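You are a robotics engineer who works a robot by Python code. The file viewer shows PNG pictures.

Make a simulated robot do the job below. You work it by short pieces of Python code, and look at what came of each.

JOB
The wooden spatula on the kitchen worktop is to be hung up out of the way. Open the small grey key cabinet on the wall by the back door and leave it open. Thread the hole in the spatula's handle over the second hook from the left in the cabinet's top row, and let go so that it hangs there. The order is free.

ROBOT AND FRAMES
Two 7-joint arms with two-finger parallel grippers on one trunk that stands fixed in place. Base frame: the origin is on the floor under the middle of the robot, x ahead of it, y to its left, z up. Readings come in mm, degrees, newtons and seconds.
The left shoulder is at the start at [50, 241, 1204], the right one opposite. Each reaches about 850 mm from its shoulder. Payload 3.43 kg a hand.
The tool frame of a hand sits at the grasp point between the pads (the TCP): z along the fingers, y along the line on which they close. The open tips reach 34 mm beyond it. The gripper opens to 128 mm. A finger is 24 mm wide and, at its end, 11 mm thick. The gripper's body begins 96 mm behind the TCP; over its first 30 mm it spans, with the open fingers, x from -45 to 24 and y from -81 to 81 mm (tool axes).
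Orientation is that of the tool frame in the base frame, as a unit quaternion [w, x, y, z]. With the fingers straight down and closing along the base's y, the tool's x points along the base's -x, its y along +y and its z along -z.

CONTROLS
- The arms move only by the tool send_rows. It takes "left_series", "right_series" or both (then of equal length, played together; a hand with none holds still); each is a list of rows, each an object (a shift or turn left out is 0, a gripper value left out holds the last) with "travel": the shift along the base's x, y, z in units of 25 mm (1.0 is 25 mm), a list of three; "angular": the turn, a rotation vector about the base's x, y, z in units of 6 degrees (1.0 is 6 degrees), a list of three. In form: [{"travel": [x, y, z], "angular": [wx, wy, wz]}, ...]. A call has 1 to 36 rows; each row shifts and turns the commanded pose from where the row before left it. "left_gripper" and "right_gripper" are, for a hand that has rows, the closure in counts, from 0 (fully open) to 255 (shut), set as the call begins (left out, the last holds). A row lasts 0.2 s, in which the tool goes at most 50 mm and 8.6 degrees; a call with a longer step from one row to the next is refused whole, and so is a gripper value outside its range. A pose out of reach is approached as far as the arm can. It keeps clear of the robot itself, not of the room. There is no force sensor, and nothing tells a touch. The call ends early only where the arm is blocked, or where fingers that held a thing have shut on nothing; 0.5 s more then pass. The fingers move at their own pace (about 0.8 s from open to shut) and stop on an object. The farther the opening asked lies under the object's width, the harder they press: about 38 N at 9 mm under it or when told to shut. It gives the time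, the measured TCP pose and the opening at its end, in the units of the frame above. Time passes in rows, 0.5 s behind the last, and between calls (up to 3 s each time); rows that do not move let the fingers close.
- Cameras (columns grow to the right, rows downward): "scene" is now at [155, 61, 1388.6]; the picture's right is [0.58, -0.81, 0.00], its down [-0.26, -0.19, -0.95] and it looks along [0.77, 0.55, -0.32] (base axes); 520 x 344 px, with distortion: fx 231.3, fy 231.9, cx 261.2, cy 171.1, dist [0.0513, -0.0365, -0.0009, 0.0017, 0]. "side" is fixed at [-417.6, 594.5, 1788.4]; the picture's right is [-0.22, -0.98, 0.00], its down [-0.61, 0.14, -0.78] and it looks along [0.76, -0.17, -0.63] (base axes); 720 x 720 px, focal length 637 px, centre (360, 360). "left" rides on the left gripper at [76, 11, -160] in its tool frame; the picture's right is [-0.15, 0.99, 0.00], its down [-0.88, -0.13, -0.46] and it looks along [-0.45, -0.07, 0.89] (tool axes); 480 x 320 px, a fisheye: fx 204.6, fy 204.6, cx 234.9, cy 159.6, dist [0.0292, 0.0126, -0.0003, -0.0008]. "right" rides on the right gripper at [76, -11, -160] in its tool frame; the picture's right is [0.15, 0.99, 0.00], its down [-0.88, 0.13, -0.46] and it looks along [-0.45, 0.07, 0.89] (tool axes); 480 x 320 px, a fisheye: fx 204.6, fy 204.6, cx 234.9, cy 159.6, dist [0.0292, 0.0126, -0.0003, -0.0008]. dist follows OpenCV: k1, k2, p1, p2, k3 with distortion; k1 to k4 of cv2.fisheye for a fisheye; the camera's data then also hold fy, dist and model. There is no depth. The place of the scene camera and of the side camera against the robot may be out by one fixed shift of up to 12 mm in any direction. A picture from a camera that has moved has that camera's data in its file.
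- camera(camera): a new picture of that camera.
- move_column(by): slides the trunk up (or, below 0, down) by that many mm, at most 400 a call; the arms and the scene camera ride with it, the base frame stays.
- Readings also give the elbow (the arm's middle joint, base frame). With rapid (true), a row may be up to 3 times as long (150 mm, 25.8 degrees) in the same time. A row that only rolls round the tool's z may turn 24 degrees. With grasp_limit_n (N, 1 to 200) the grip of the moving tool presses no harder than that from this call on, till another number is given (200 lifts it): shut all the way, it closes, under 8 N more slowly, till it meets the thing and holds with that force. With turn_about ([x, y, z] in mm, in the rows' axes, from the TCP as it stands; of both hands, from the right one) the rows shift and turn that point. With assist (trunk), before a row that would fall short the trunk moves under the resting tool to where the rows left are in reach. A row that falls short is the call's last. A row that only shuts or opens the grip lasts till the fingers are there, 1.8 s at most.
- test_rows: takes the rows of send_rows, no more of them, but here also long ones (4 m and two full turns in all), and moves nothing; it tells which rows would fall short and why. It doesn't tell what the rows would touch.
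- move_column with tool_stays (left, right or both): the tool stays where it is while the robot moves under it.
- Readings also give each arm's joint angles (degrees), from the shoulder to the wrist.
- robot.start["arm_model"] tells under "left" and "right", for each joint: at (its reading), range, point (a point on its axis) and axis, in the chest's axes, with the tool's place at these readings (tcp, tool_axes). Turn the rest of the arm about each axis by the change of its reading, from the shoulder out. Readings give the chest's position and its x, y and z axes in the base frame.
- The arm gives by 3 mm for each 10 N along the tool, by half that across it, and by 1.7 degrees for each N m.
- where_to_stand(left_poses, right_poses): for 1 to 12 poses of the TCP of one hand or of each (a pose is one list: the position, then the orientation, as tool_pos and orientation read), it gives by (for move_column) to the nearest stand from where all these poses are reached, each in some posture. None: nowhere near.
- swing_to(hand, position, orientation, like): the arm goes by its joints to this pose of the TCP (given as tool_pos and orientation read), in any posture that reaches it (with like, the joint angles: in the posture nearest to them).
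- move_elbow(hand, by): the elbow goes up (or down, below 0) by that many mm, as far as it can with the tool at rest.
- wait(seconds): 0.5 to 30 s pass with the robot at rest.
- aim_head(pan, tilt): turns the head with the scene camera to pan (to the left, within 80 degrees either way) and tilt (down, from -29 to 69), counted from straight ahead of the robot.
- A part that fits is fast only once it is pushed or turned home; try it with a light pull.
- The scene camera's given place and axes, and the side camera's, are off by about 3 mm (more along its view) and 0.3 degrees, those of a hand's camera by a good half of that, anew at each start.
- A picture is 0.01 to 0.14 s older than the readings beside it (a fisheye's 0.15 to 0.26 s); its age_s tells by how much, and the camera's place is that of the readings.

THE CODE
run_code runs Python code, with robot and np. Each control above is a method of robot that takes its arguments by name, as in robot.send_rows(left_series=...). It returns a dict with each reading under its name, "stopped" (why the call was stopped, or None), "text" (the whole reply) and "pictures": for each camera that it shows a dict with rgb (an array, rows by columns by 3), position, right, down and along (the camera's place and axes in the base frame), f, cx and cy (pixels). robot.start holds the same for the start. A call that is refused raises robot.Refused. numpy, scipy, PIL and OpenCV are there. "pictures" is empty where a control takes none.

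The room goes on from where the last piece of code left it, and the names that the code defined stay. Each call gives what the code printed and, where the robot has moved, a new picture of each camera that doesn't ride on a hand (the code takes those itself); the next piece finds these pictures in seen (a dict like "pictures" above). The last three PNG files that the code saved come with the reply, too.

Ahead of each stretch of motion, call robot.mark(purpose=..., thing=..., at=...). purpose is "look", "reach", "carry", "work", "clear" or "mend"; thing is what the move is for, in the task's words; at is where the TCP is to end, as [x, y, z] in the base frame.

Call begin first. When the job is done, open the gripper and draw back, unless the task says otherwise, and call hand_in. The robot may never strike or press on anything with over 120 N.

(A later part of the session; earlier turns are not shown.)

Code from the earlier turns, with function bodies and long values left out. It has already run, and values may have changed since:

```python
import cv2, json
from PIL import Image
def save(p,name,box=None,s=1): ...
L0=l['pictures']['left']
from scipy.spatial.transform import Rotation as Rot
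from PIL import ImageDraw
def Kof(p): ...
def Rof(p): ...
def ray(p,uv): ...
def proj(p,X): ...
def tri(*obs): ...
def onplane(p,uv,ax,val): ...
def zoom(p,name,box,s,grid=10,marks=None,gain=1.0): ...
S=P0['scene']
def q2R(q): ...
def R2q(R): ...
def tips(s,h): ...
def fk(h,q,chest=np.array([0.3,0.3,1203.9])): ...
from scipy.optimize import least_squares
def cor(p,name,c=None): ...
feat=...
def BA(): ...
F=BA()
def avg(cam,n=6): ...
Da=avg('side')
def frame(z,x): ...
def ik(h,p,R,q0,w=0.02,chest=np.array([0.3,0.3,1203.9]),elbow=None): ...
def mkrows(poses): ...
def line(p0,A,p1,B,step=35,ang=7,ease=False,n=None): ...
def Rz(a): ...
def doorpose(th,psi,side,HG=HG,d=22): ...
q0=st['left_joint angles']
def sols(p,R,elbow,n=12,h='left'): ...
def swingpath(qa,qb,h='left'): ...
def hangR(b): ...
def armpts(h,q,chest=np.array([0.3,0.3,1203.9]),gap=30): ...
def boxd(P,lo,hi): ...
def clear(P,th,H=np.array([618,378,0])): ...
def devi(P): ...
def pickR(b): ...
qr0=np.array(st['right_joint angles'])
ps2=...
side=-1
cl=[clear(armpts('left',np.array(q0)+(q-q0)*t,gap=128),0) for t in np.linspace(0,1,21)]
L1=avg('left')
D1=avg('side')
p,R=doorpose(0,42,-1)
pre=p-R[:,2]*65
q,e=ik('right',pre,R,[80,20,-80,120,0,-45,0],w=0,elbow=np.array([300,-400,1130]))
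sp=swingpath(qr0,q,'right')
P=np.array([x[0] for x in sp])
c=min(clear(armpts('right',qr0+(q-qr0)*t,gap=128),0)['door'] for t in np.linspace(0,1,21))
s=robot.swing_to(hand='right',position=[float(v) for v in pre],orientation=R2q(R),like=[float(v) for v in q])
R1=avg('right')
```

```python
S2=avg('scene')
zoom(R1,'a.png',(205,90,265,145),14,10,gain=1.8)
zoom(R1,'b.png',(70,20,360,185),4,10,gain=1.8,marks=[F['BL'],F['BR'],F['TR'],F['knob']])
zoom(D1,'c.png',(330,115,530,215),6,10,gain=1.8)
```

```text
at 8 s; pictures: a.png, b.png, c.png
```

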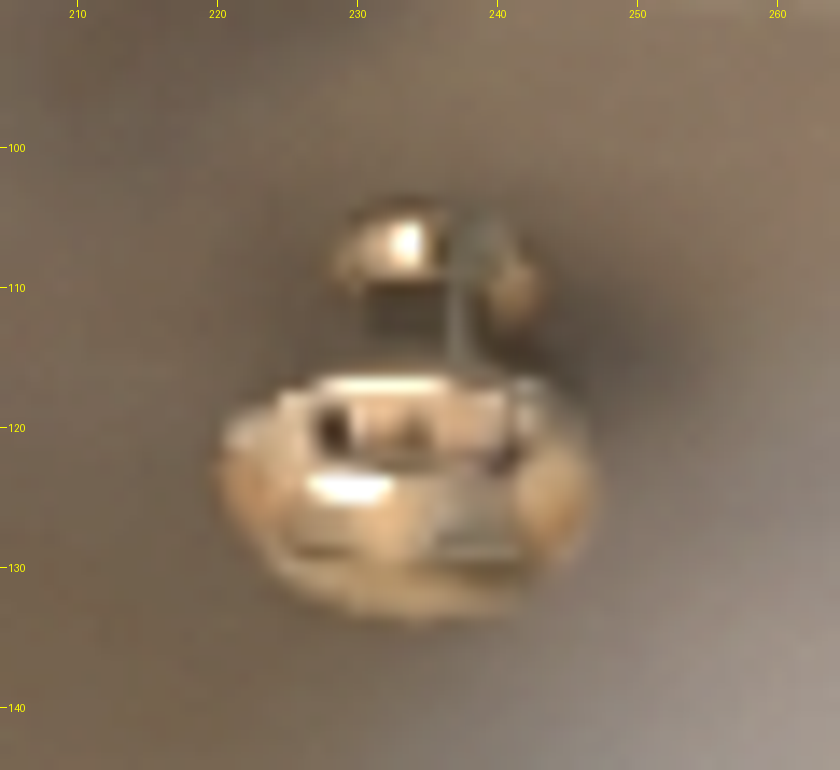

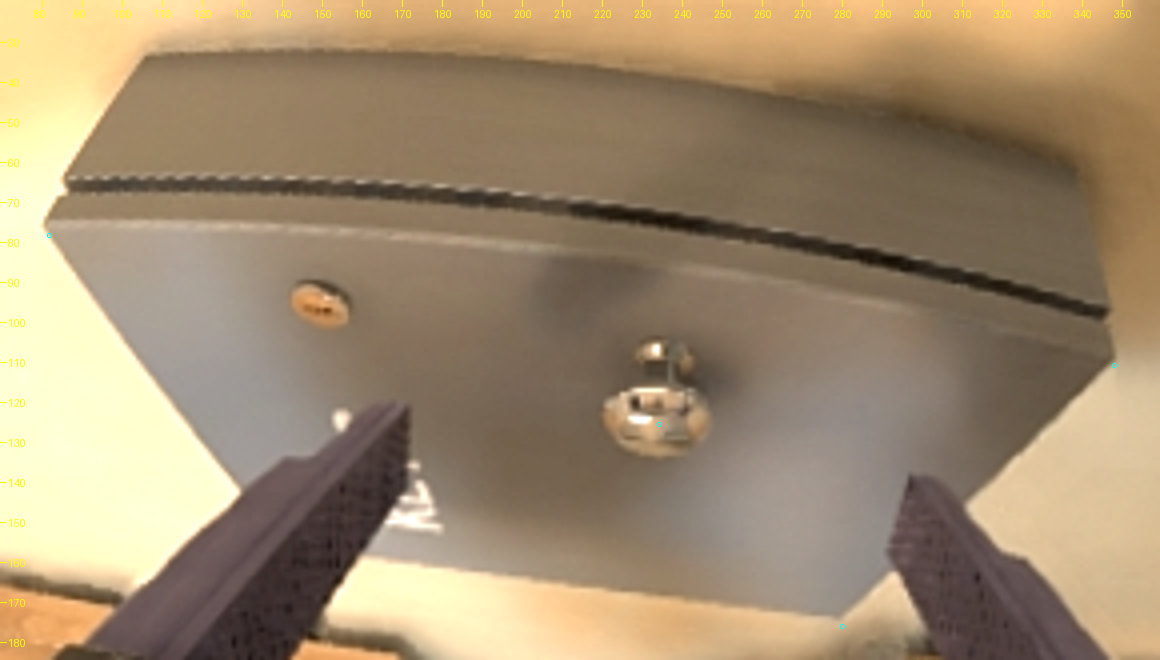

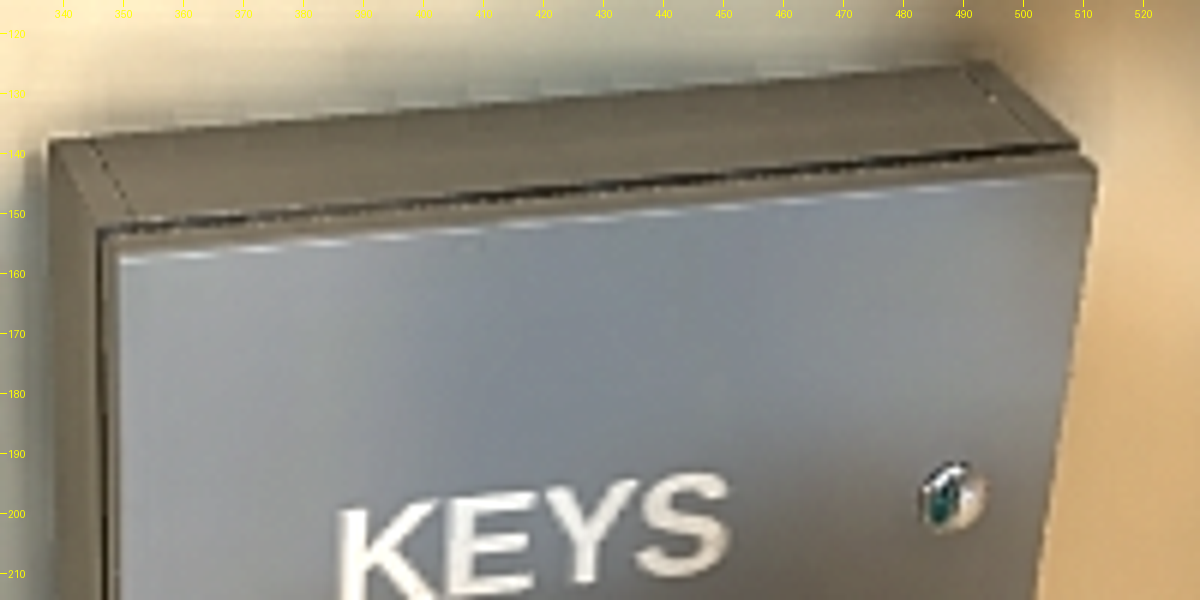

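```python
feat['BL'].append((R1,'right',(280,173.5)));feat['BR'].append((R1,'right',(348,109)));feat['TR'].append((R1,'right',(80.3,75.5)));feat['knob'].append((R1,'right',(233.7,124.5)))
feat['TL']=[(S,'scene',(263.5,99.5)),(D1,'side',(349,157.7))]
feat['TRb']=[(R1,'right',(106,33.3)),(D1,'side',(494.5,124.5))]
feat['TRf']=[(R1,'right',(85,64)),(D1,'side',(509.3,138.2))]
feat['hole'].append((L1,'left',(223.6,31.4)))
F=BA()
KN=F['knob'].copy();HG=np.array([620,378,KN[2]])
def cur(s,h): return np.array(s[h+'_tool_pos']),q2R(s[h+'_orientation'])
def show(s,h):
    print('stopped',s['stopped'],'t',s['t'],'chest',s['chest position'])
    for k in('tool_pos','orientation','finger_gap','joint angles','elbow'): print(' ',k,s[h+'_'+k])
p,R=doorpose(0,42,-1,HG,d=23)
ps=line(pre,R,p,R,n=5)
robot.mark(purpose='reach',thing='key cabinet door knob',at=[float(v) for v in p])
s=robot.send_rows(right_series=mkrows(ps),right_gripper=135);show(s,'right');print(p)
cmdR=(p,R)
R2=avg('right');zoom(R2,'a.png',(150,70,330,210),6,10,gain=1.6,marks=[KN])
```

```text
scene [-1.3  -3.94  5.83 -0.   -0.22  0.22]
side [ 1.32 -0.36  0.5   0.11 -0.19 -0.16]
left [ 0.74  0.09 -1.17  0.11 -0.16 -0.13]
right [ 0.73  0.94  0.69  0.15 -0.16  0.03]
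BL [ 612.71  378.47 1021.37] [1.45 1.2  1.55]
BR [ 610.37   81.65 1022.86] [1.43 1.05 1.53]
TR [ 612.64   83.11 1377.22] [1.47 0.97 0.98]
knob [ 585.23  125.06 1163.92] [1.28 1.04 1.04]
K [ 608.59  308.08 1294.54] [2.37 1.16 1.33]
hole [321.33 906.2  919.34] [0.93 2.1  2.69]
neck [336.42 691.16 917.72] [1.33 1.65 2.41]
red [543.61 800.43 930.71] [3.37 5.9  5.45]
TL [ 610.88  377.71 1376.32] [2.23 1.22 1.16]
TRb [ 700.61   80.19 1379.08] [1.78 1.31 1.32]
TRf [ 631.28   79.66 1378.09] [1.52 1.26 1.28]
rms 0.4966666641991811
stopped None t 9.9 chest [0.8, 0.1, 1209.4]
  tool_pos [566.1, 109.3, 1163.2]
  orientation [0.647, -0.645, 0.289, -0.287]
  finger_gap 60.5
  joint angles [89.4, 22.7, -97.7, 107.2, -11.1, -43.4, 11.2]
  elbow [342.9, -340.6, 1203.7]
[ 568.13  109.67 1163.92]
at 10 s; pictures: scene, side, a.png
```

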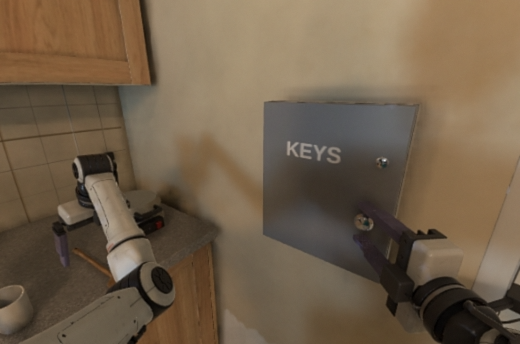

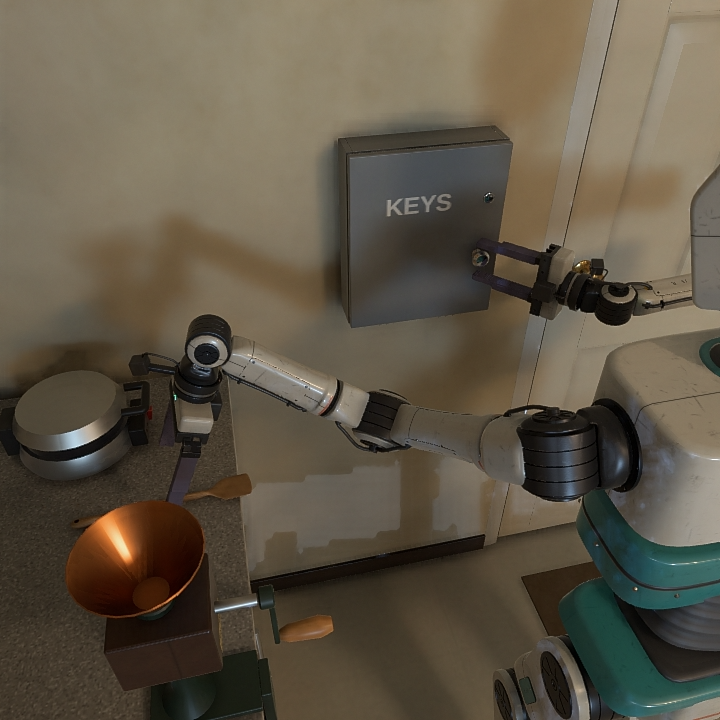

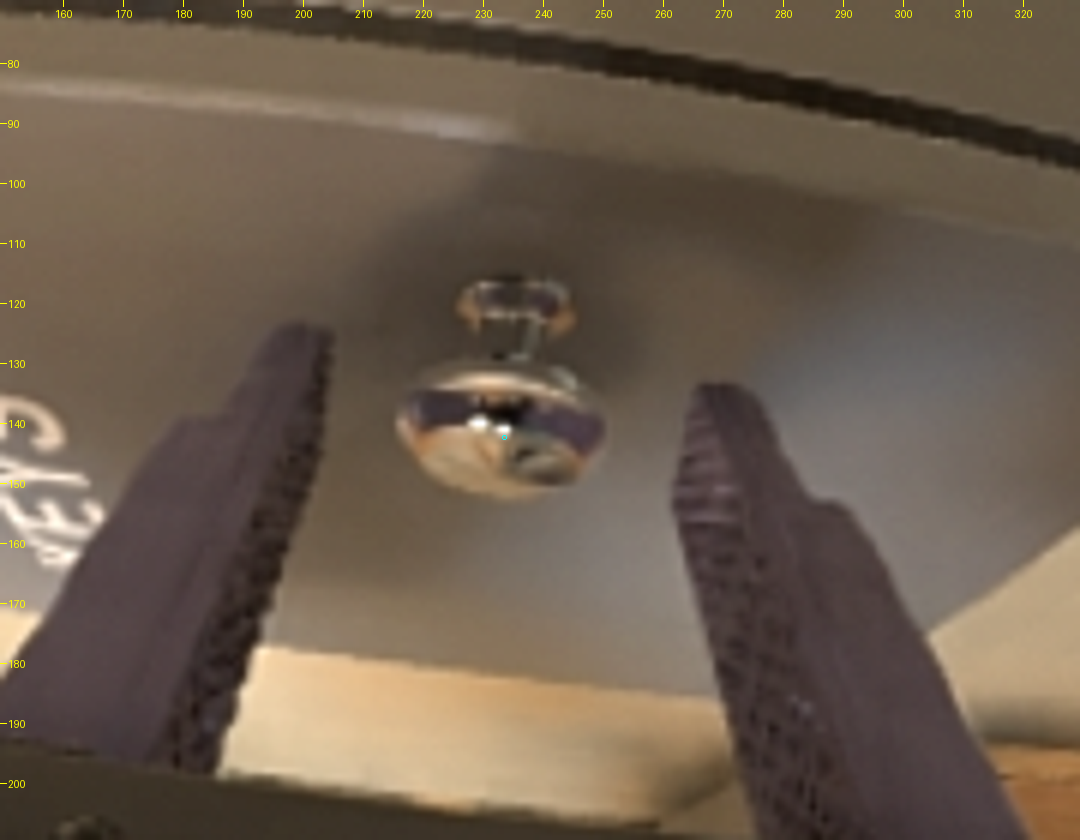

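```python
pc,Rc_=cur(s,'right')
p,R=doorpose(0,42,-1,HG,d=21)
ths=[0,1,2.5,4.5,7,10,13,16,19,22,25,28,31,33.5,35]
ps=[doorpose(t,42-15*t/35,-1,HG,d=21) for t in ths]
print(robot.test_rows(right_series=mkrows([(pc,R)]+ps))['text'])
s=robot.send_rows(right_series=mkrows([(pc,R),(p,R)])+[{}]*5,right_gripper=255,grasp_limit_n=25);show(s,'right')
assert 28<s['right_finger_gap']<38
robot.mark(purpose='work',thing='key cabinet door',at=[float(v) for v in ps[-1][0]])
s=robot.send_rows(right_series=mkrows(ps));show(s,'right');print(ps[-1][0])
R3=avg('right');save(R3,'a.png',s=2.5)
```

```text
every row is in reach
stopped None t 11.4 chest [0.8, 0.1, 1209.3]
  tool_pos [570.4, 111.3, 1164.1]
  orientation [0.646, -0.646, 0.289, -0.286]
  finger_gap 33.4
  joint angles [89.4, 22.3, -97.6, 106.1, -10.8, -42.5, 11.2]
  elbow [345.2, -339.7, 1204.2]
stopped None t 14.6 chest [-1.3, -0.3, 1209.7]
  tool_pos [425.6, 176.7, 1163.5]
  orientation [-0.601, 0.602, -0.371, 0.371]
  finger_gap 33.4
  joint angles [87.6, -5.4, -97.3, 116.0, -4.6, -95.1, 5.2]
  elbow [354.5, -193.0, 1193.6]
[ 427.73  181.22 1163.92]
at 15 s; pictures: scene, side, a.png
```

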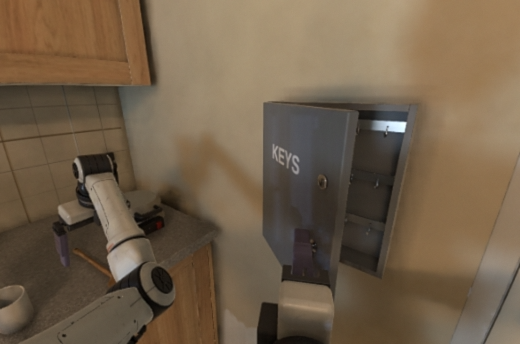

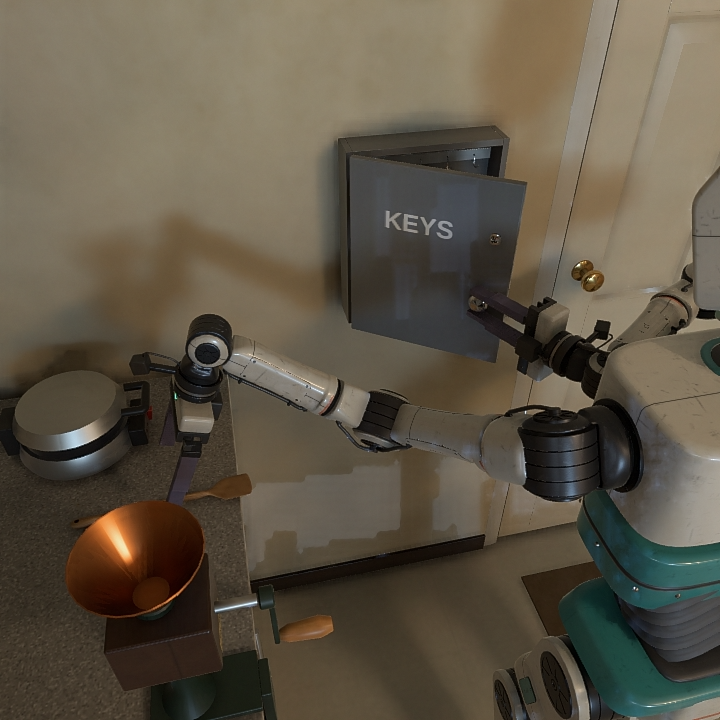

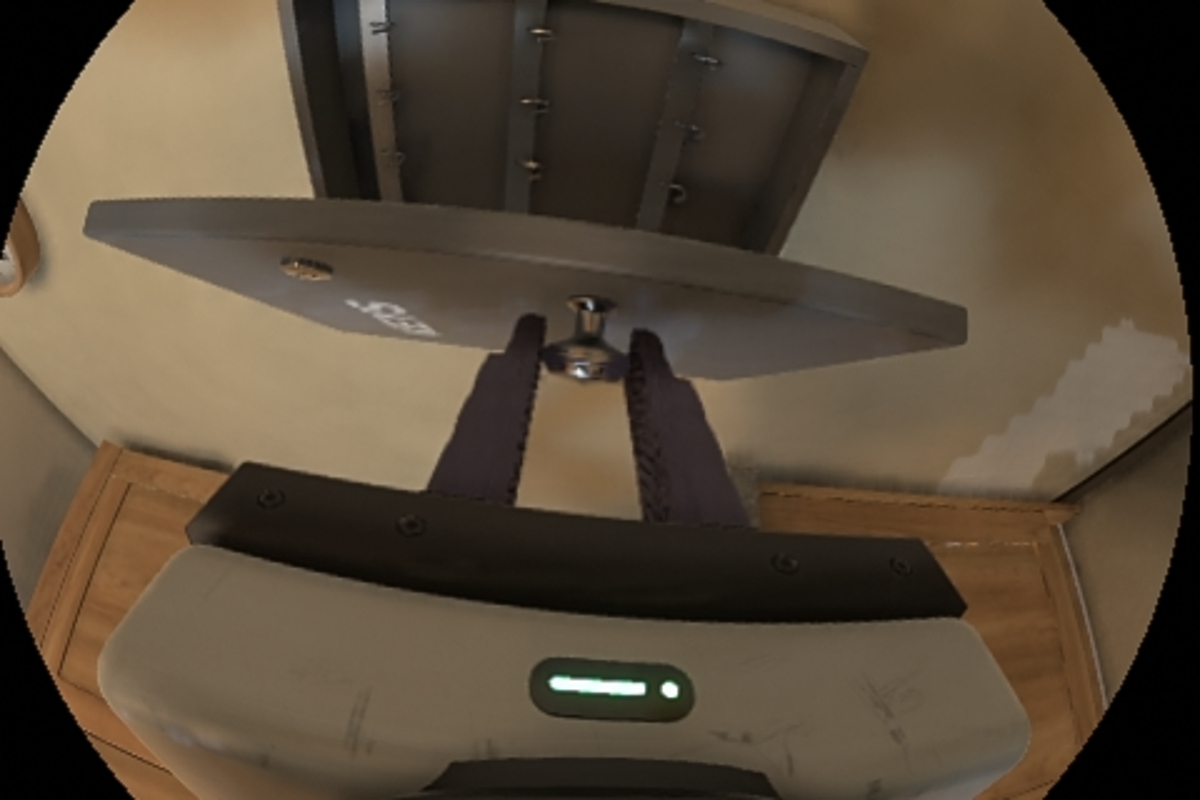

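```python
D3=avg('side');S3=avg('scene');sR3=s
zoom(R3,'a.png',(135,0,300,90),8,10,gain=2.6)
zoom(S3,'b.png',(335,95,425,245),7,10,gain=2.2)
zoom(D3,'c.png',(335,120,535,195),7,10,gain=2.2)
```

```text
at 15 s; pictures: a.png, b.png, c.png
```

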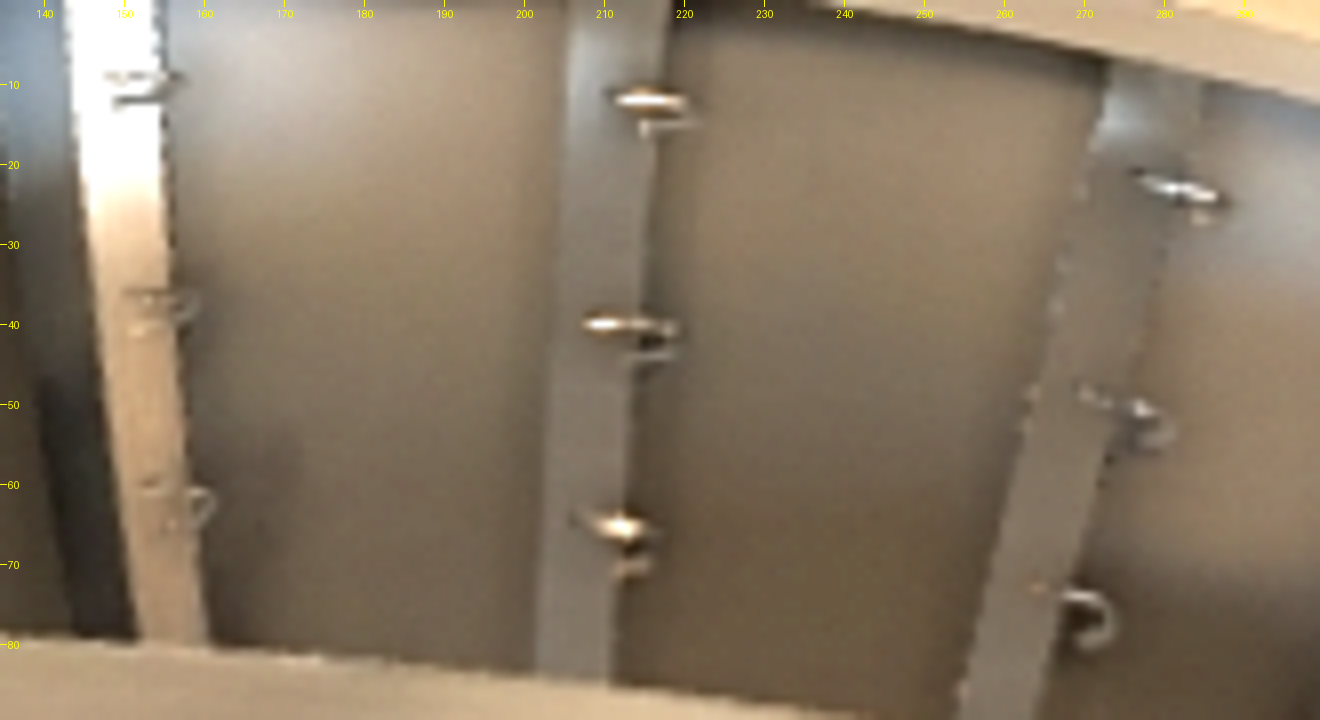

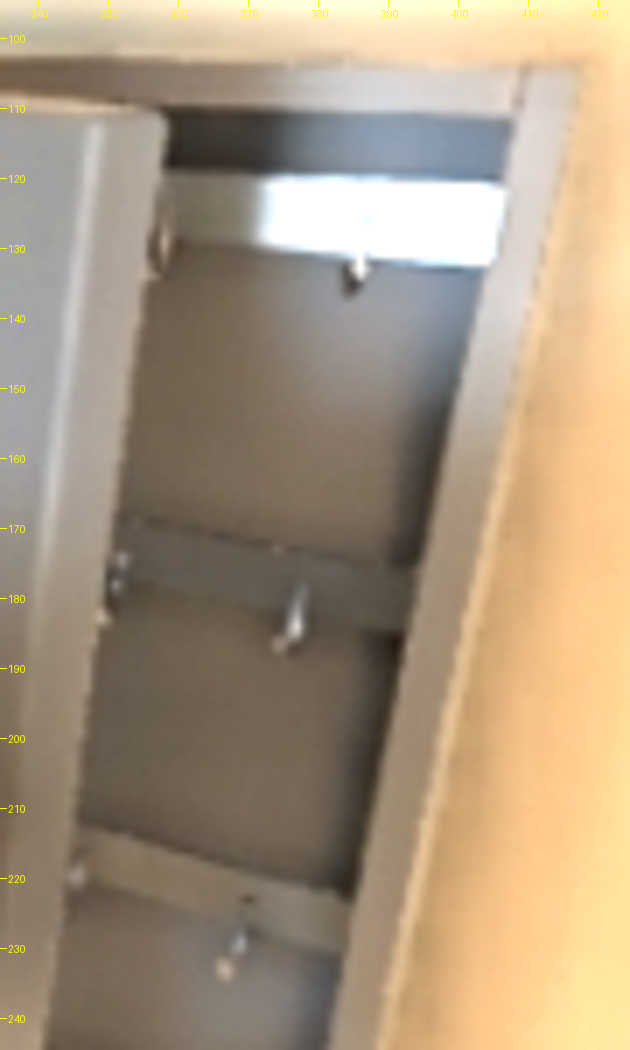

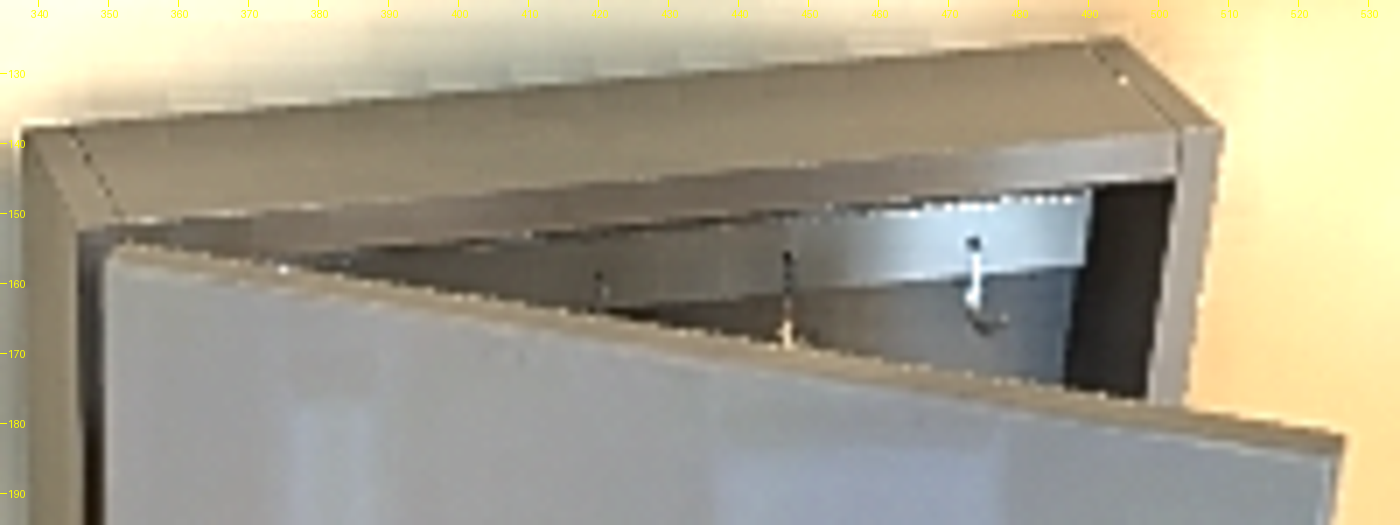

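```python
R3c=cor(R3,'right');D3c=cor(D3,'side');S3c=cor(S3,'scene')
print('root5',tri((R3c,(148,9)),(D3c,(473.5,154.3))),'root4',tri((R3c,(150.5,36)),(D3c,(447,156.5))),'root3',tri((R3c,(153,60)),(D3c,(420,159))))
def ortho(p,name,yv,xr,zr,s=12,gain=2.5,marks=None):
    xs=np.arange(xr[0],xr[1],1/s);zs=np.arange(zr[1],zr[0],-1/s);X,Z=np.meshgrid(xs,zs)
    uv=proj(p,np.c_[X.ravel(),np.full(X.size,yv),Z.ravel()]).astype(np.float32)
    im=cv2.remap(p['rgb'],uv[:,0].reshape(X.shape),uv[:,1].reshape(X.shape),cv2.INTER_CUBIC)
    im=Image.fromarray(np.clip(im*float(gain),0,255).astype(np.uint8));d=ImageDraw.Draw(im)
    for x in range(int(xr[0])//5*5+5,int(xr[1]),5):
        d.text(((x-xr[0])*s-8,2),str(x),fill='yellow')
        for z in range(int(zr[0])//5*5+5,int(zr[1]),5): d.ellipse([(x-xr[0])*s-1,(zr[1]-z)*s-1,(x-xr[0])*s+1,(zr[1]-z)*s+1],fill='yellow')
    for z in range(int(zr[0])//5*5+5,int(zr[1]),5): d.text((2,(zr[1]-z)*s-5),str(z),fill='yellow')
    if marks is not None:
        for x,z in marks: d.ellipse([(x-xr[0])*s-2,(zr[1]-z)*s-2,(x-xr[0])*s+2,(zr[1]-z)*s+2],outline='cyan')
    if name: im.save(name)
    return im
def tile(ims,name,nc):
    w=max(i.width for i in ims);h=max(i.height for i in ims);o=Image.new('RGB',(w*nc,h*((len(ims)-1)//nc+1)))
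    for k,i in enumerate(ims): o.paste(i,(w*(k%nc),h*(k//nc)))
    o.save(name)
for uv in((153,60),(206.5,64.3),(264,73)): print(onplane(R3c,uv,1,230))
tile([ortho(R3c,None,y,(655,700),(z-28,z+12),s=10) for y in(230,176) for z in(1332,1226,1120)],'a.png',3)
print('door TR',onplane(D3c,(525.3,184.5),2,1376.5),onplane(D3c,(526.5,182),2,1376.5),'TL',onplane(D3c,(349.3,156),2,1376.5),onplane(D3c,(351,153.8),2,1376.5))
print(tri((R3c,(33,94)),(D3c,(525.3,184.5))),tri((R3c,(36,80)),(D3c,(526.5,182))))
```

```text
root5 (array([ 675.07,  126.27, 1335.93]), array([0.2, 0.2])) root4 (array([ 675.67,  178.37, 1335.86]), array([0.44, 0.44])) root3 (array([ 675.94,  230.34, 1335.85]), array([0.08, 0.08]))
[ 675.21  230.   1335.47]
[ 674.34  230.   1226.67]
[ 673.35  230.   1115.12]
door TR [ 442.98  133.74 1376.5 ] [ 451.29  127.97 1376.5 ] TL [ 617.51  375.78 1376.5 ] [ 626.48  370.88 1376.5 ]
(array([ 439.81,  136.63, 1377.47]), array([1.27, 1.27])) (array([ 451.28,  128.15, 1376.43]), array([0.18, 0.18]))
at 15 s; pictures: a.png
```

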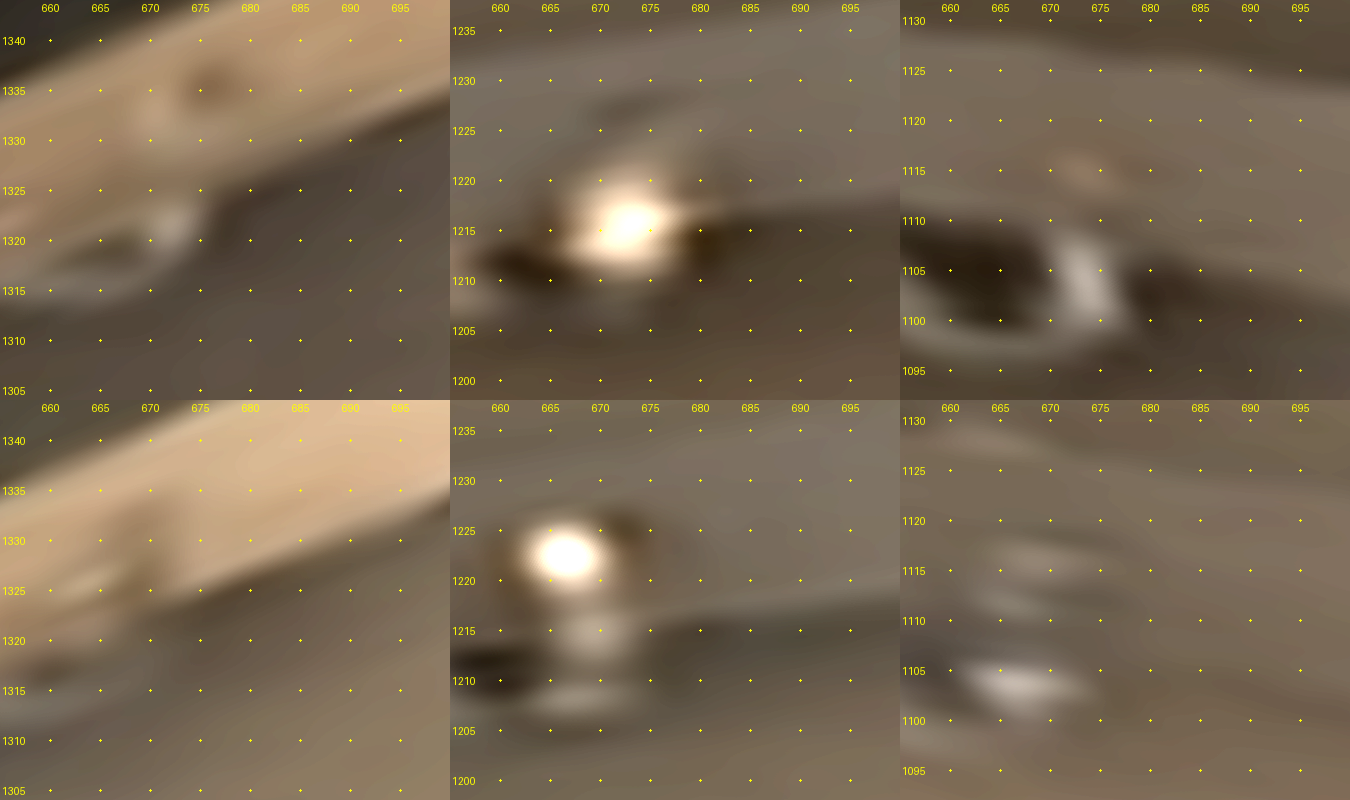

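```python
from scipy.interpolate import PchipInterpolator, CubicSpline
H=np.array([611,374,0.])
def yawR(psi): return Rz(psi)@frame([1,0,0],[0,-1,0])
def tippose(x,y,z,psi):
    R=yawR(psi);return np.array([x,y,z])-34*R[:,2],R
def handpts(p,R,gap,h):
    L=[[x,sg*(gap/2+t),z] for x in(-12,12) for sg in(-1,1) for t in(0,11) for z in np.linspace(-96,34,27)]
    L+=[[x,y,z] for x in np.linspace(-45,24,8) for y in(-75,0,75) for z in np.linspace(-160,-96,9)]
    cy=11 if h=='left' else -11
    L+=[[76+x,cy+y,-168+z] for x in(-20,24) for y in(-20,20) for z in(-20,20)]
    P=p+np.array(L)@R.T;return np.c_[P,np.zeros(len(P))]
def doord(P,th):
    Q=P.copy();Q[:,:3]=(P[:,:3]-H)@Rz(th).T+H;return boxd(Q,[611,82,1022],[626,378,1377]).min()
pc,Rc_=cur(s,'right');t0=pc+34*Rc_[:,2]
W=np.array([[*t0,27],[430,155,1164,42],[418,118,1168,54],[447,92,1178,62],[492,115,1192,66],[553,203,1205,66]])
u=np.r_[0,np.cumsum(np.linalg.norm(np.diff(W*[1,1,1,3],axis=0),axis=1))]
cs=CubicSpline(u,W,bc_type='natural');ps=[tippose(*cs(v)) for v in np.linspace(0,u[-1],17)]
print([int(doord(handpts(a,B,60,'right'),36)) for a,B in ps])
rows=[{}]*3+mkrows(ps)
t=robot.test_rows(right_series=rows)['text'];print(t)
if t.startswith('every'):
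    robot.mark(purpose='reach',thing='key cabinet door, inner face',at=[float(v) for v in ps[-1][0]])
    s=robot.send_rows(right_series=rows,right_gripper=135);show(s,'right');print(ps[-1][0])
    R4=avg('right',10);sR4=s;zoom(R4,'a.png',(0,0,480,210),3,20,gain=1.8)
```

```text
[7, 7, 6, 6, 8, 20, 30, 36, 35, 29, 26, 30, 32, 32, 31, 29, 26]
every row is in reach
stopped None t 19.3 chest [0.5, 0.3, 1210.2]
  tool_pos [543.6, 177.7, 1206.7]
  orientation [-0.69, 0.694, -0.145, 0.145]
  finger_gap 60.7
  joint angles [92.3, 18.8, -93.4, 93.4, -15.6, -8.6, 17.8]
  elbow [350.9, -323.3, 1221.3]
[ 539.17  171.94 1205.  ]
at 19 s; pictures: scene, side, a.png
```

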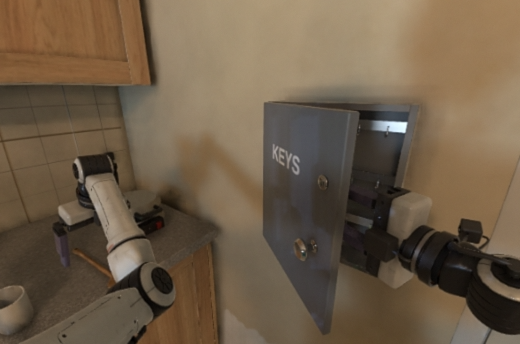

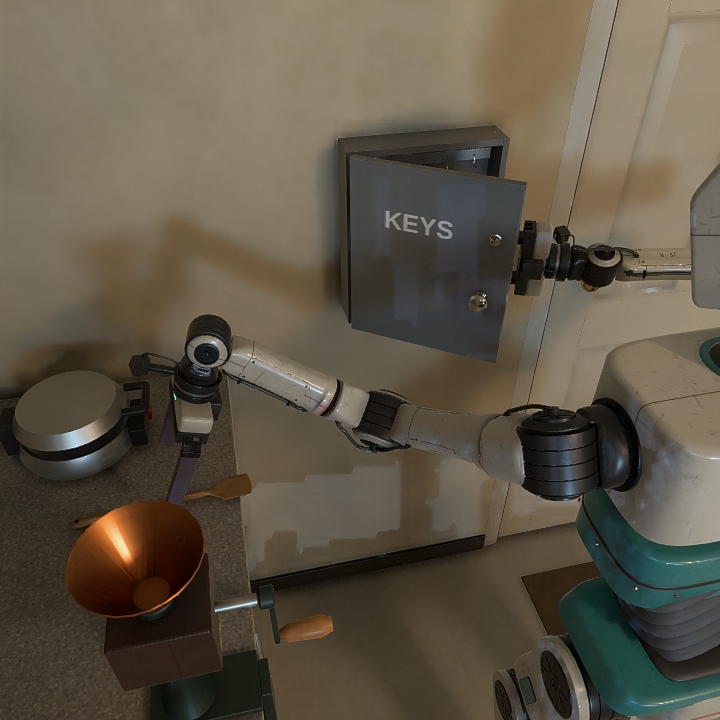

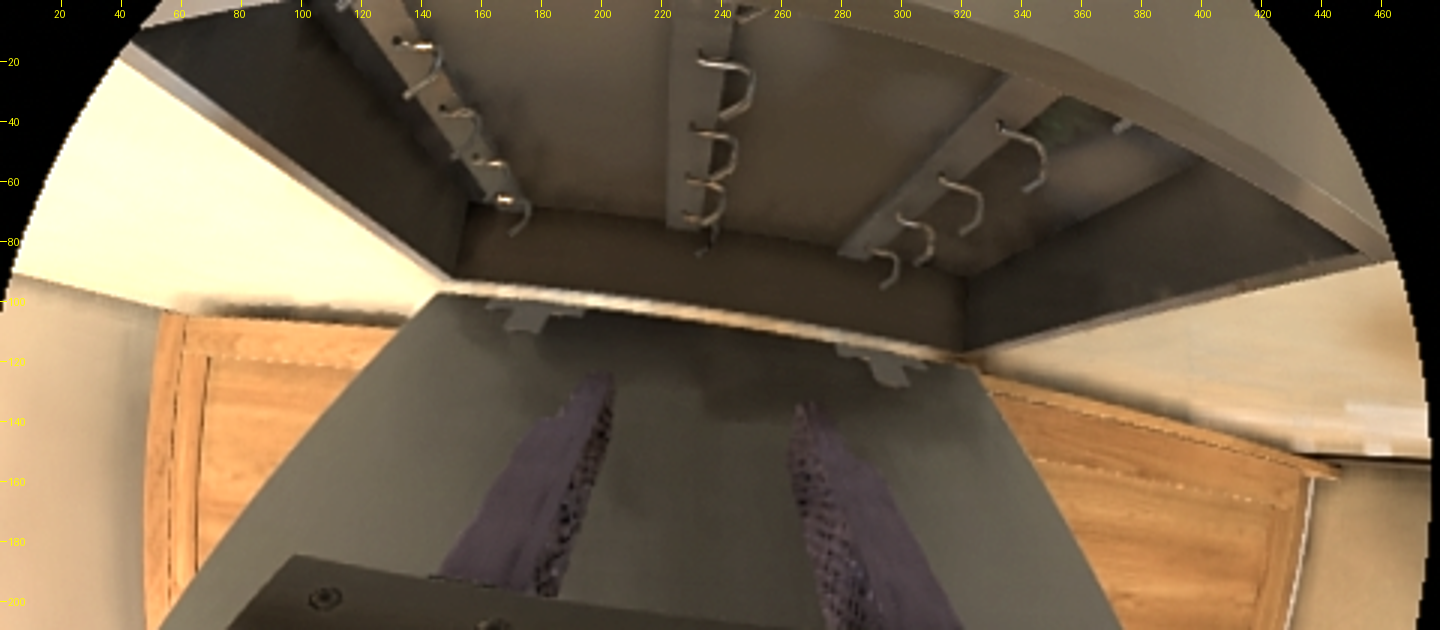

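```python
R4c=cor(R4,'right')
tile([ortho(R4c,None,y,(637,685),(z-28,z+12),s=10) for y in(178.3,230.3) for z in(1332,1222,1112)],'a.png',3)
zoom(R4,'b.png',(120,0,200,90),12,10,gain=2.5)
L1c=cor(L1,'left')
def orthoZ(p,zv,c,d,ur,vr,s=5,gain=2.2):
    n=np.cross(d,[0,0,1]);us=np.arange(ur[0],ur[1],1/s);vs=np.arange(vr[0],vr[1],1/s);U,V=np.meshgrid(us,vs)
    X=np.array([c[0],c[1],zv])+U.reshape(-1,1)*d+V.reshape(-1,1)*n
    uv=proj(p,X).astype(np.float32)
    im=cv2.remap(p['rgb'],uv[:,0].reshape(U.shape),uv[:,1].reshape(U.shape),cv2.INTER_CUBIC)
    im=Image.fromarray(np.clip(im*float(gain),0,255).astype(np.uint8));dr=ImageDraw.Draw(im)
    for u in range(ur[0]//20*20+20,ur[1],20):
        dr.text(((u-ur[0])*s-8,2),str(u),fill='yellow')
        for v in(-10,0,10): dr.ellipse([(u-ur[0])*s-1,(v-vr[0])*s-1,(u-ur[0])*s+1,(v-vr[0])*s+1],fill='yellow')
    return im
SPD=(F['hole']-F['neck']);SPD[2]=0;SPD/=np.linalg.norm(SPD)
tile([orthoZ(cor(p,n),919,F['hole'],SPD,(-300,20),(-35,35),s=4.5) for p,n in((L1,'left'),(Da,'side'),(L0,'left'))],'c.png',1)
```

```text
at 19 s; pictures: a.png, b.png, c.png
```

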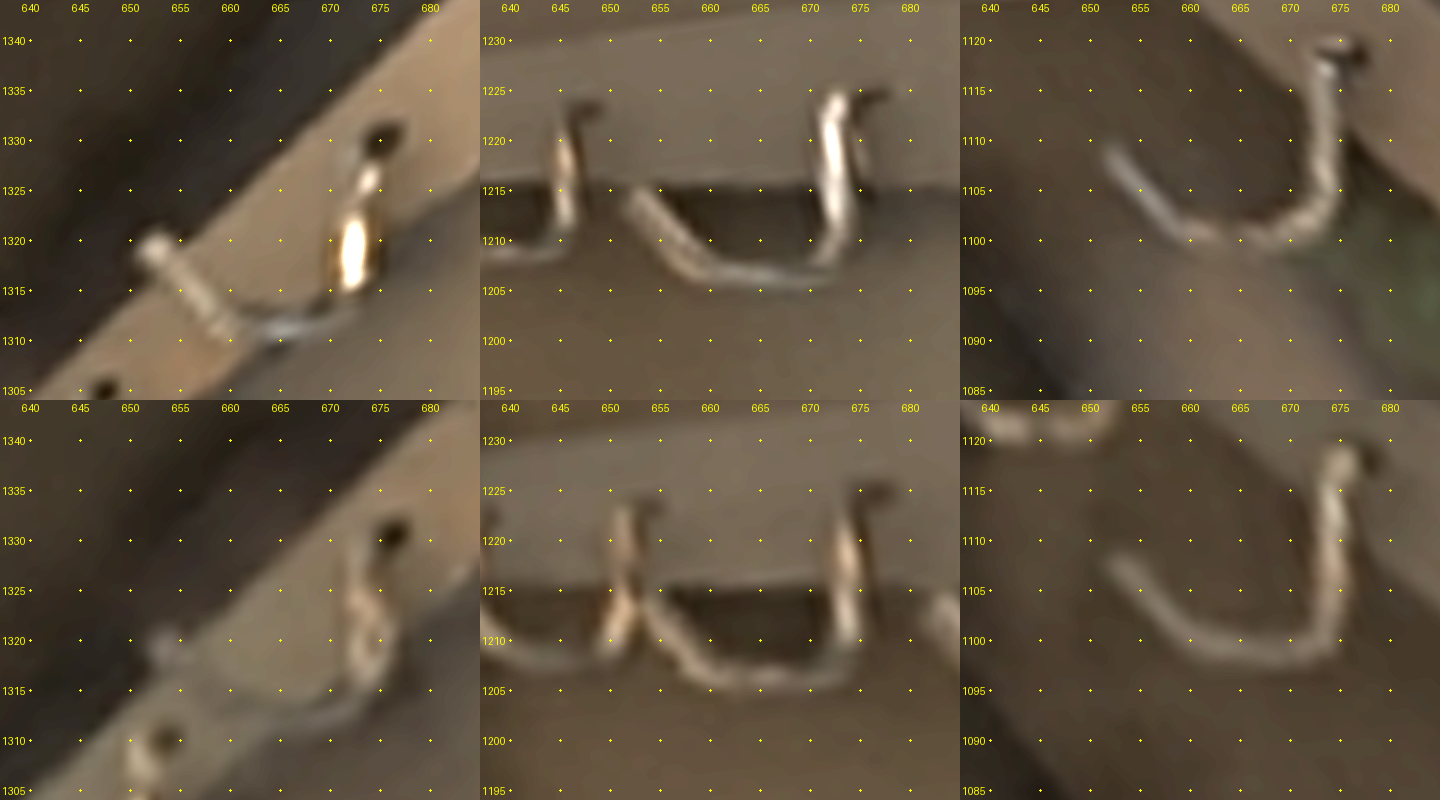

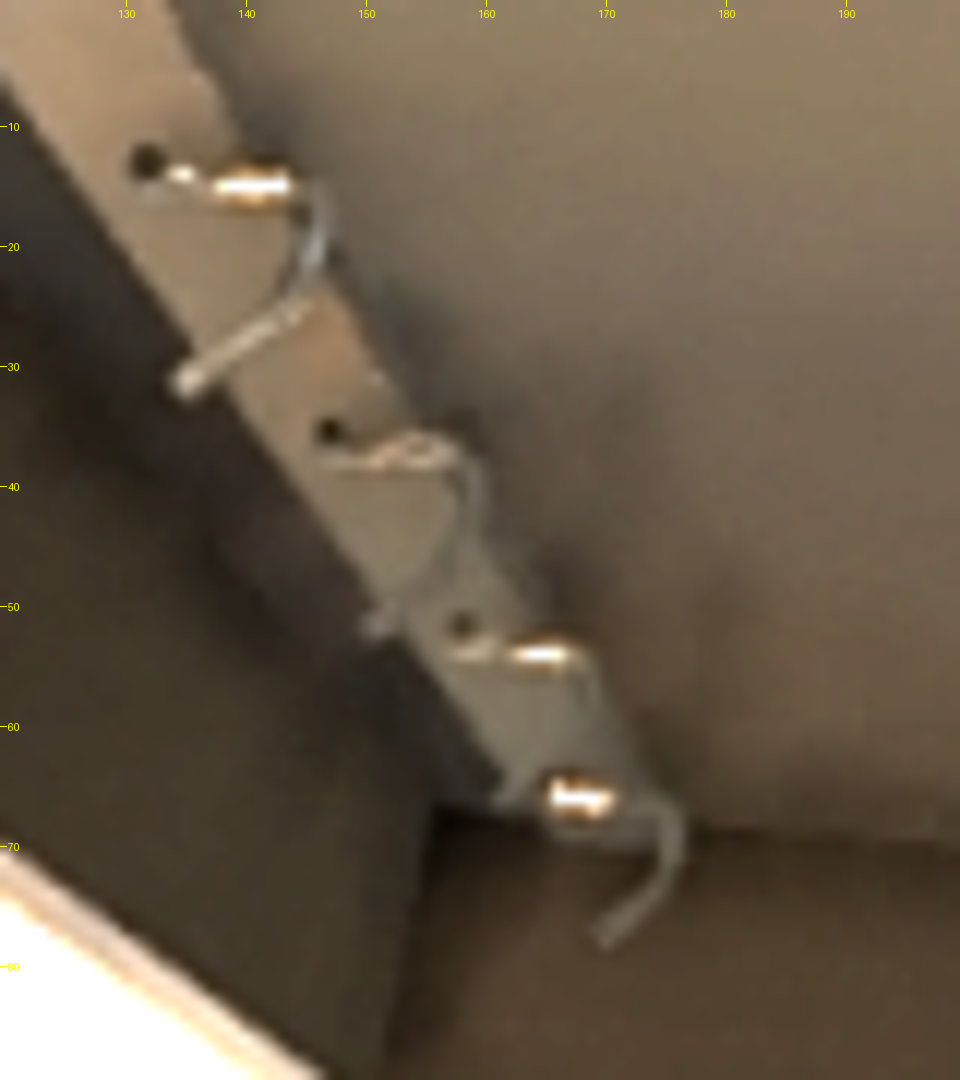

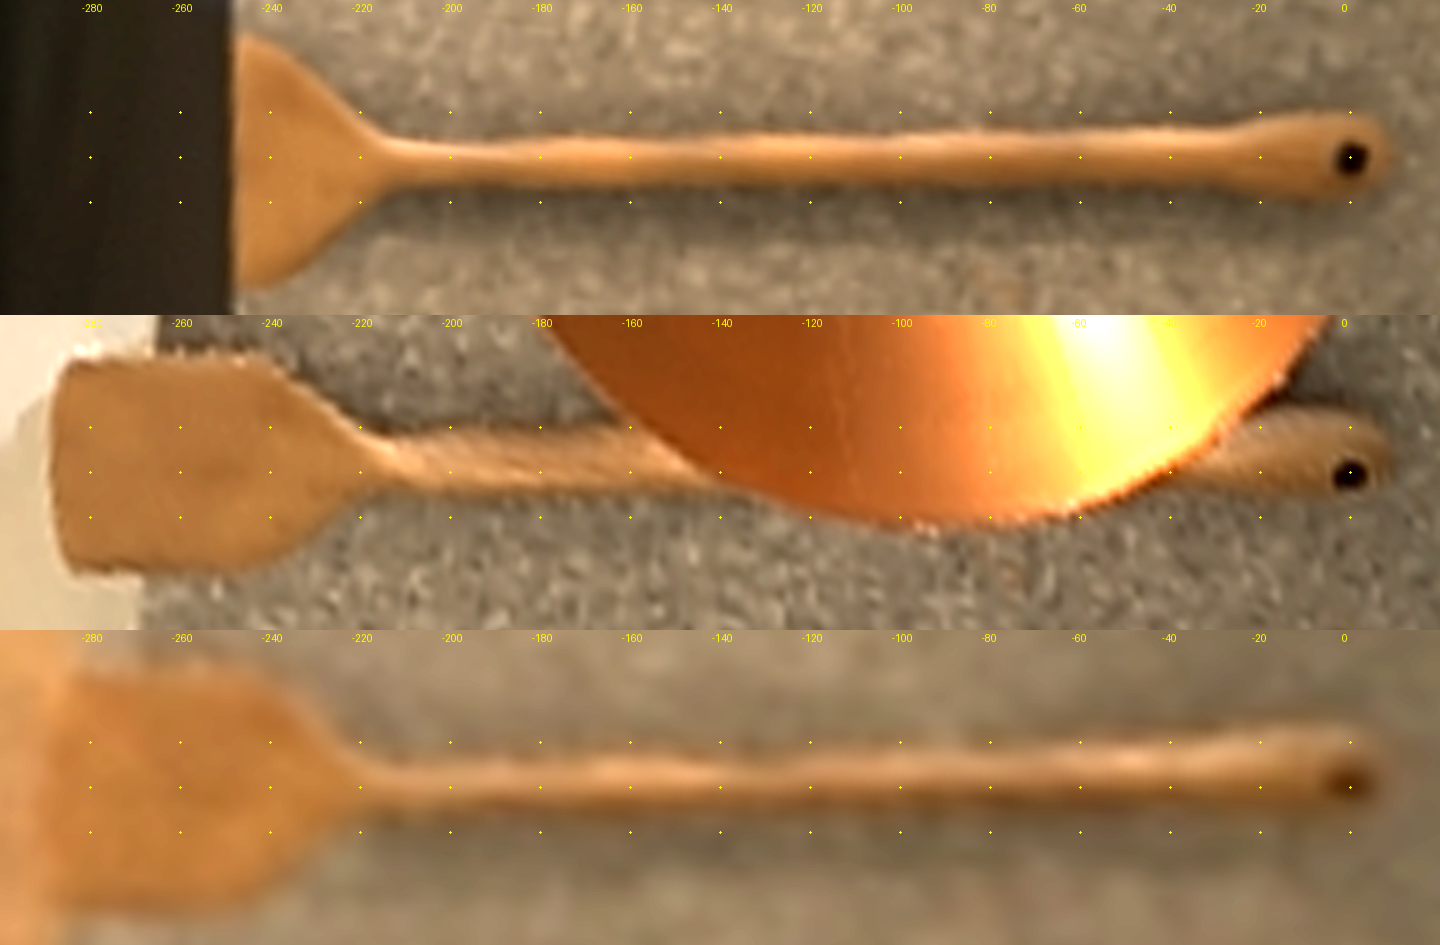

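```python
cmdR=cur(sR4,'right')
CH=np.array(sR4['chest position'])
def hangpose(hole,tilt,b,L,yaw=0):
    R=Rz(yaw)@hangR(b-tilt);br=np.radians(b)
    ht=np.array([L*np.cos(br),0,30+L*np.sin(br)]);return np.array(hole)-R@ht,R
def elbow_for(p,R,sw,ch=CH):
    w=p-236*R[:,2];sh=ch+[50,241,0];u=w-sh;d=np.linalg.norm(u);u/=d
    dn=np.array([0,0,-1.]);dn-=u*(dn@u);dn/=np.linalg.norm(dn);lf=np.cross(u,dn)
    a=(310.6**2-300.7**2+d*d)/(2*d);r=np.sqrt(max(310.6**2-a*a,0))
    return sh+a*u+r*(np.cos(np.radians(sw))*dn+np.sin(np.radians(sw))*lf)
def ikfree(p,R,q0,el,ch=CH):
    def f(q):
        a,B,pts=fk('left',q,ch);return np.r_[a-p,Rot.from_matrix(B@R.T).as_rotvec()*300,0.05*(pts[3]-el)]
    return least_squares(f,np.array(q0,float)).x
for b in(22,32):
  for hole,tilt in(([630,282,1345],40),([666,282,1311],14)):
    p,R=hangpose(hole,tilt,b,125);print('b',b,'tilt',tilt,p,p-236*R[:,2])
    for sw in(0,25,50,75,100):
        q=ikfree(p,R,[30,sw*.6,-sw*.5,120,170,60,15+sw],elbow_for(p,R,sw));A=armpts('left',q,CH)
        print('   ',sw,q,fk('left',q,CH)[2][3],[int(doord(A,t)) for t in(90,100,110)])
```

```text
b 22 tilt 40 [ 521.12  282.   1258.51] [ 296.67  282.   1331.44]
    0 [ 50.67   7.26   5.87 133.57 189.62 112.54   0.83] [ 300.82  282.69 1030.86] [-6, 30, 63]
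    25 [ 50.44  29.86  -4.81 133.58 206.51 105.22  24.21] [ 271.16  394.39 1053.82] [-6, 2, 38]
    50 [ 56.76  51.98 -19.78 133.58 218.83  92.53  44.  ] [ 225.05  481.54 1118.37] [-6, 21, 47]
    75 [ 85.77  70.32 -56.39 133.58 226.39  76.66  61.15] [ 171.14  527.79 1212.4 ] [-6, 30, 63]
    100 [ 153.35   68.51 -131.29  133.58  229.18   59.28   77.95] [ 119.52  524.47 1318.3 ] [-6, 30, 63]
b 22 tilt 14 [ 606.05  282.   1185.54] [ 372.35  282.   1152.69]
    0 [ 20.18   2.47   6.72 122.32 190.05  45.02  -6.15] [175.98 257.17 926.42] [-6, 15, 35]
    25 [ 20.04  23.99  -6.04 122.32 178.46  43.32  25.8 ] [166.59 365.62 950.12] [-6, 15, 35]
    50 [ 26.44  44.88 -22.52 122.32 167.42  46.13  57.27] [ 167.31  454.82 1016.88] [-16, 15, 35]
    75 [ 48.74  62.14 -53.52 122.32 160.38  52.43  85.5 ] [ 178.    508.05 1114.18] [-32, 0, 35]
    100 [  98.13   65.28 -111.15  122.32  158.03   60.45  110.42] [ 196.67  515.31 1223.8 ] [-34, -8, 29]
b 32 tilt 40 [ 519.94  282.   1253.42] [ 286.24  282.   1286.26]
    0 [ 39.85   6.29   7.44 139.07 189.72  97.33  -0.1 ] [263.06 278.   986.57] [-6, 31, 63]
    25 [ 38.69  29.31  -1.95 139.07 199.44  91.27  22.9 ] [ 235.36  392.65 1011.45] [-6, 31, 63]
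    50 [ 43.03  52.14 -14.58 139.07 206.11  81.98  44.78] [ 197.26  483.15 1081.41] [-6, 31, 63]
    75 [ 68.52  72.38 -47.32 139.07 208.93  70.88  66.4 ] [ 155.9   532.52 1183.33] [-6, 31, 63]
    100 [ 149.38   71.74 -135.13  139.06  207.08   59.57   89.45] [ 119.02  531.49 1298.12] [-6, 31, 63]
b 32 tilt 14 [ 607.23  282.   1180.44] [ 382.78  282.   1107.51]
    0 [ 15.42   1.84   6.69 117.66 195.29  25.86 -11.69] [152.06 253.74 916.85] [-6, 14, 33]
    25 [ 15.46  22.86  -6.94 117.66 161.99  26.42  38.78] [146.09 359.66 939.23] [-6, 14, 33]
    50 [ 22.16  43.13 -24.26 117.65 142.7   36.97  75.72] [ 154.9   447.42 1002.3 ] [-15, 14, 33]
    75 [ 43.6   59.59 -54.87 117.65 137.76  51.08  99.71] [ 176.85  500.56 1094.24] [-30, -1, 33]
    100 [  87.7    63.02 -107.63  117.65  140.09   65.47  118.88] [ 207.81  509.12 1197.82] [-32, -11, 23]
at 19 s; pictures: none, as the robot has not moved
```

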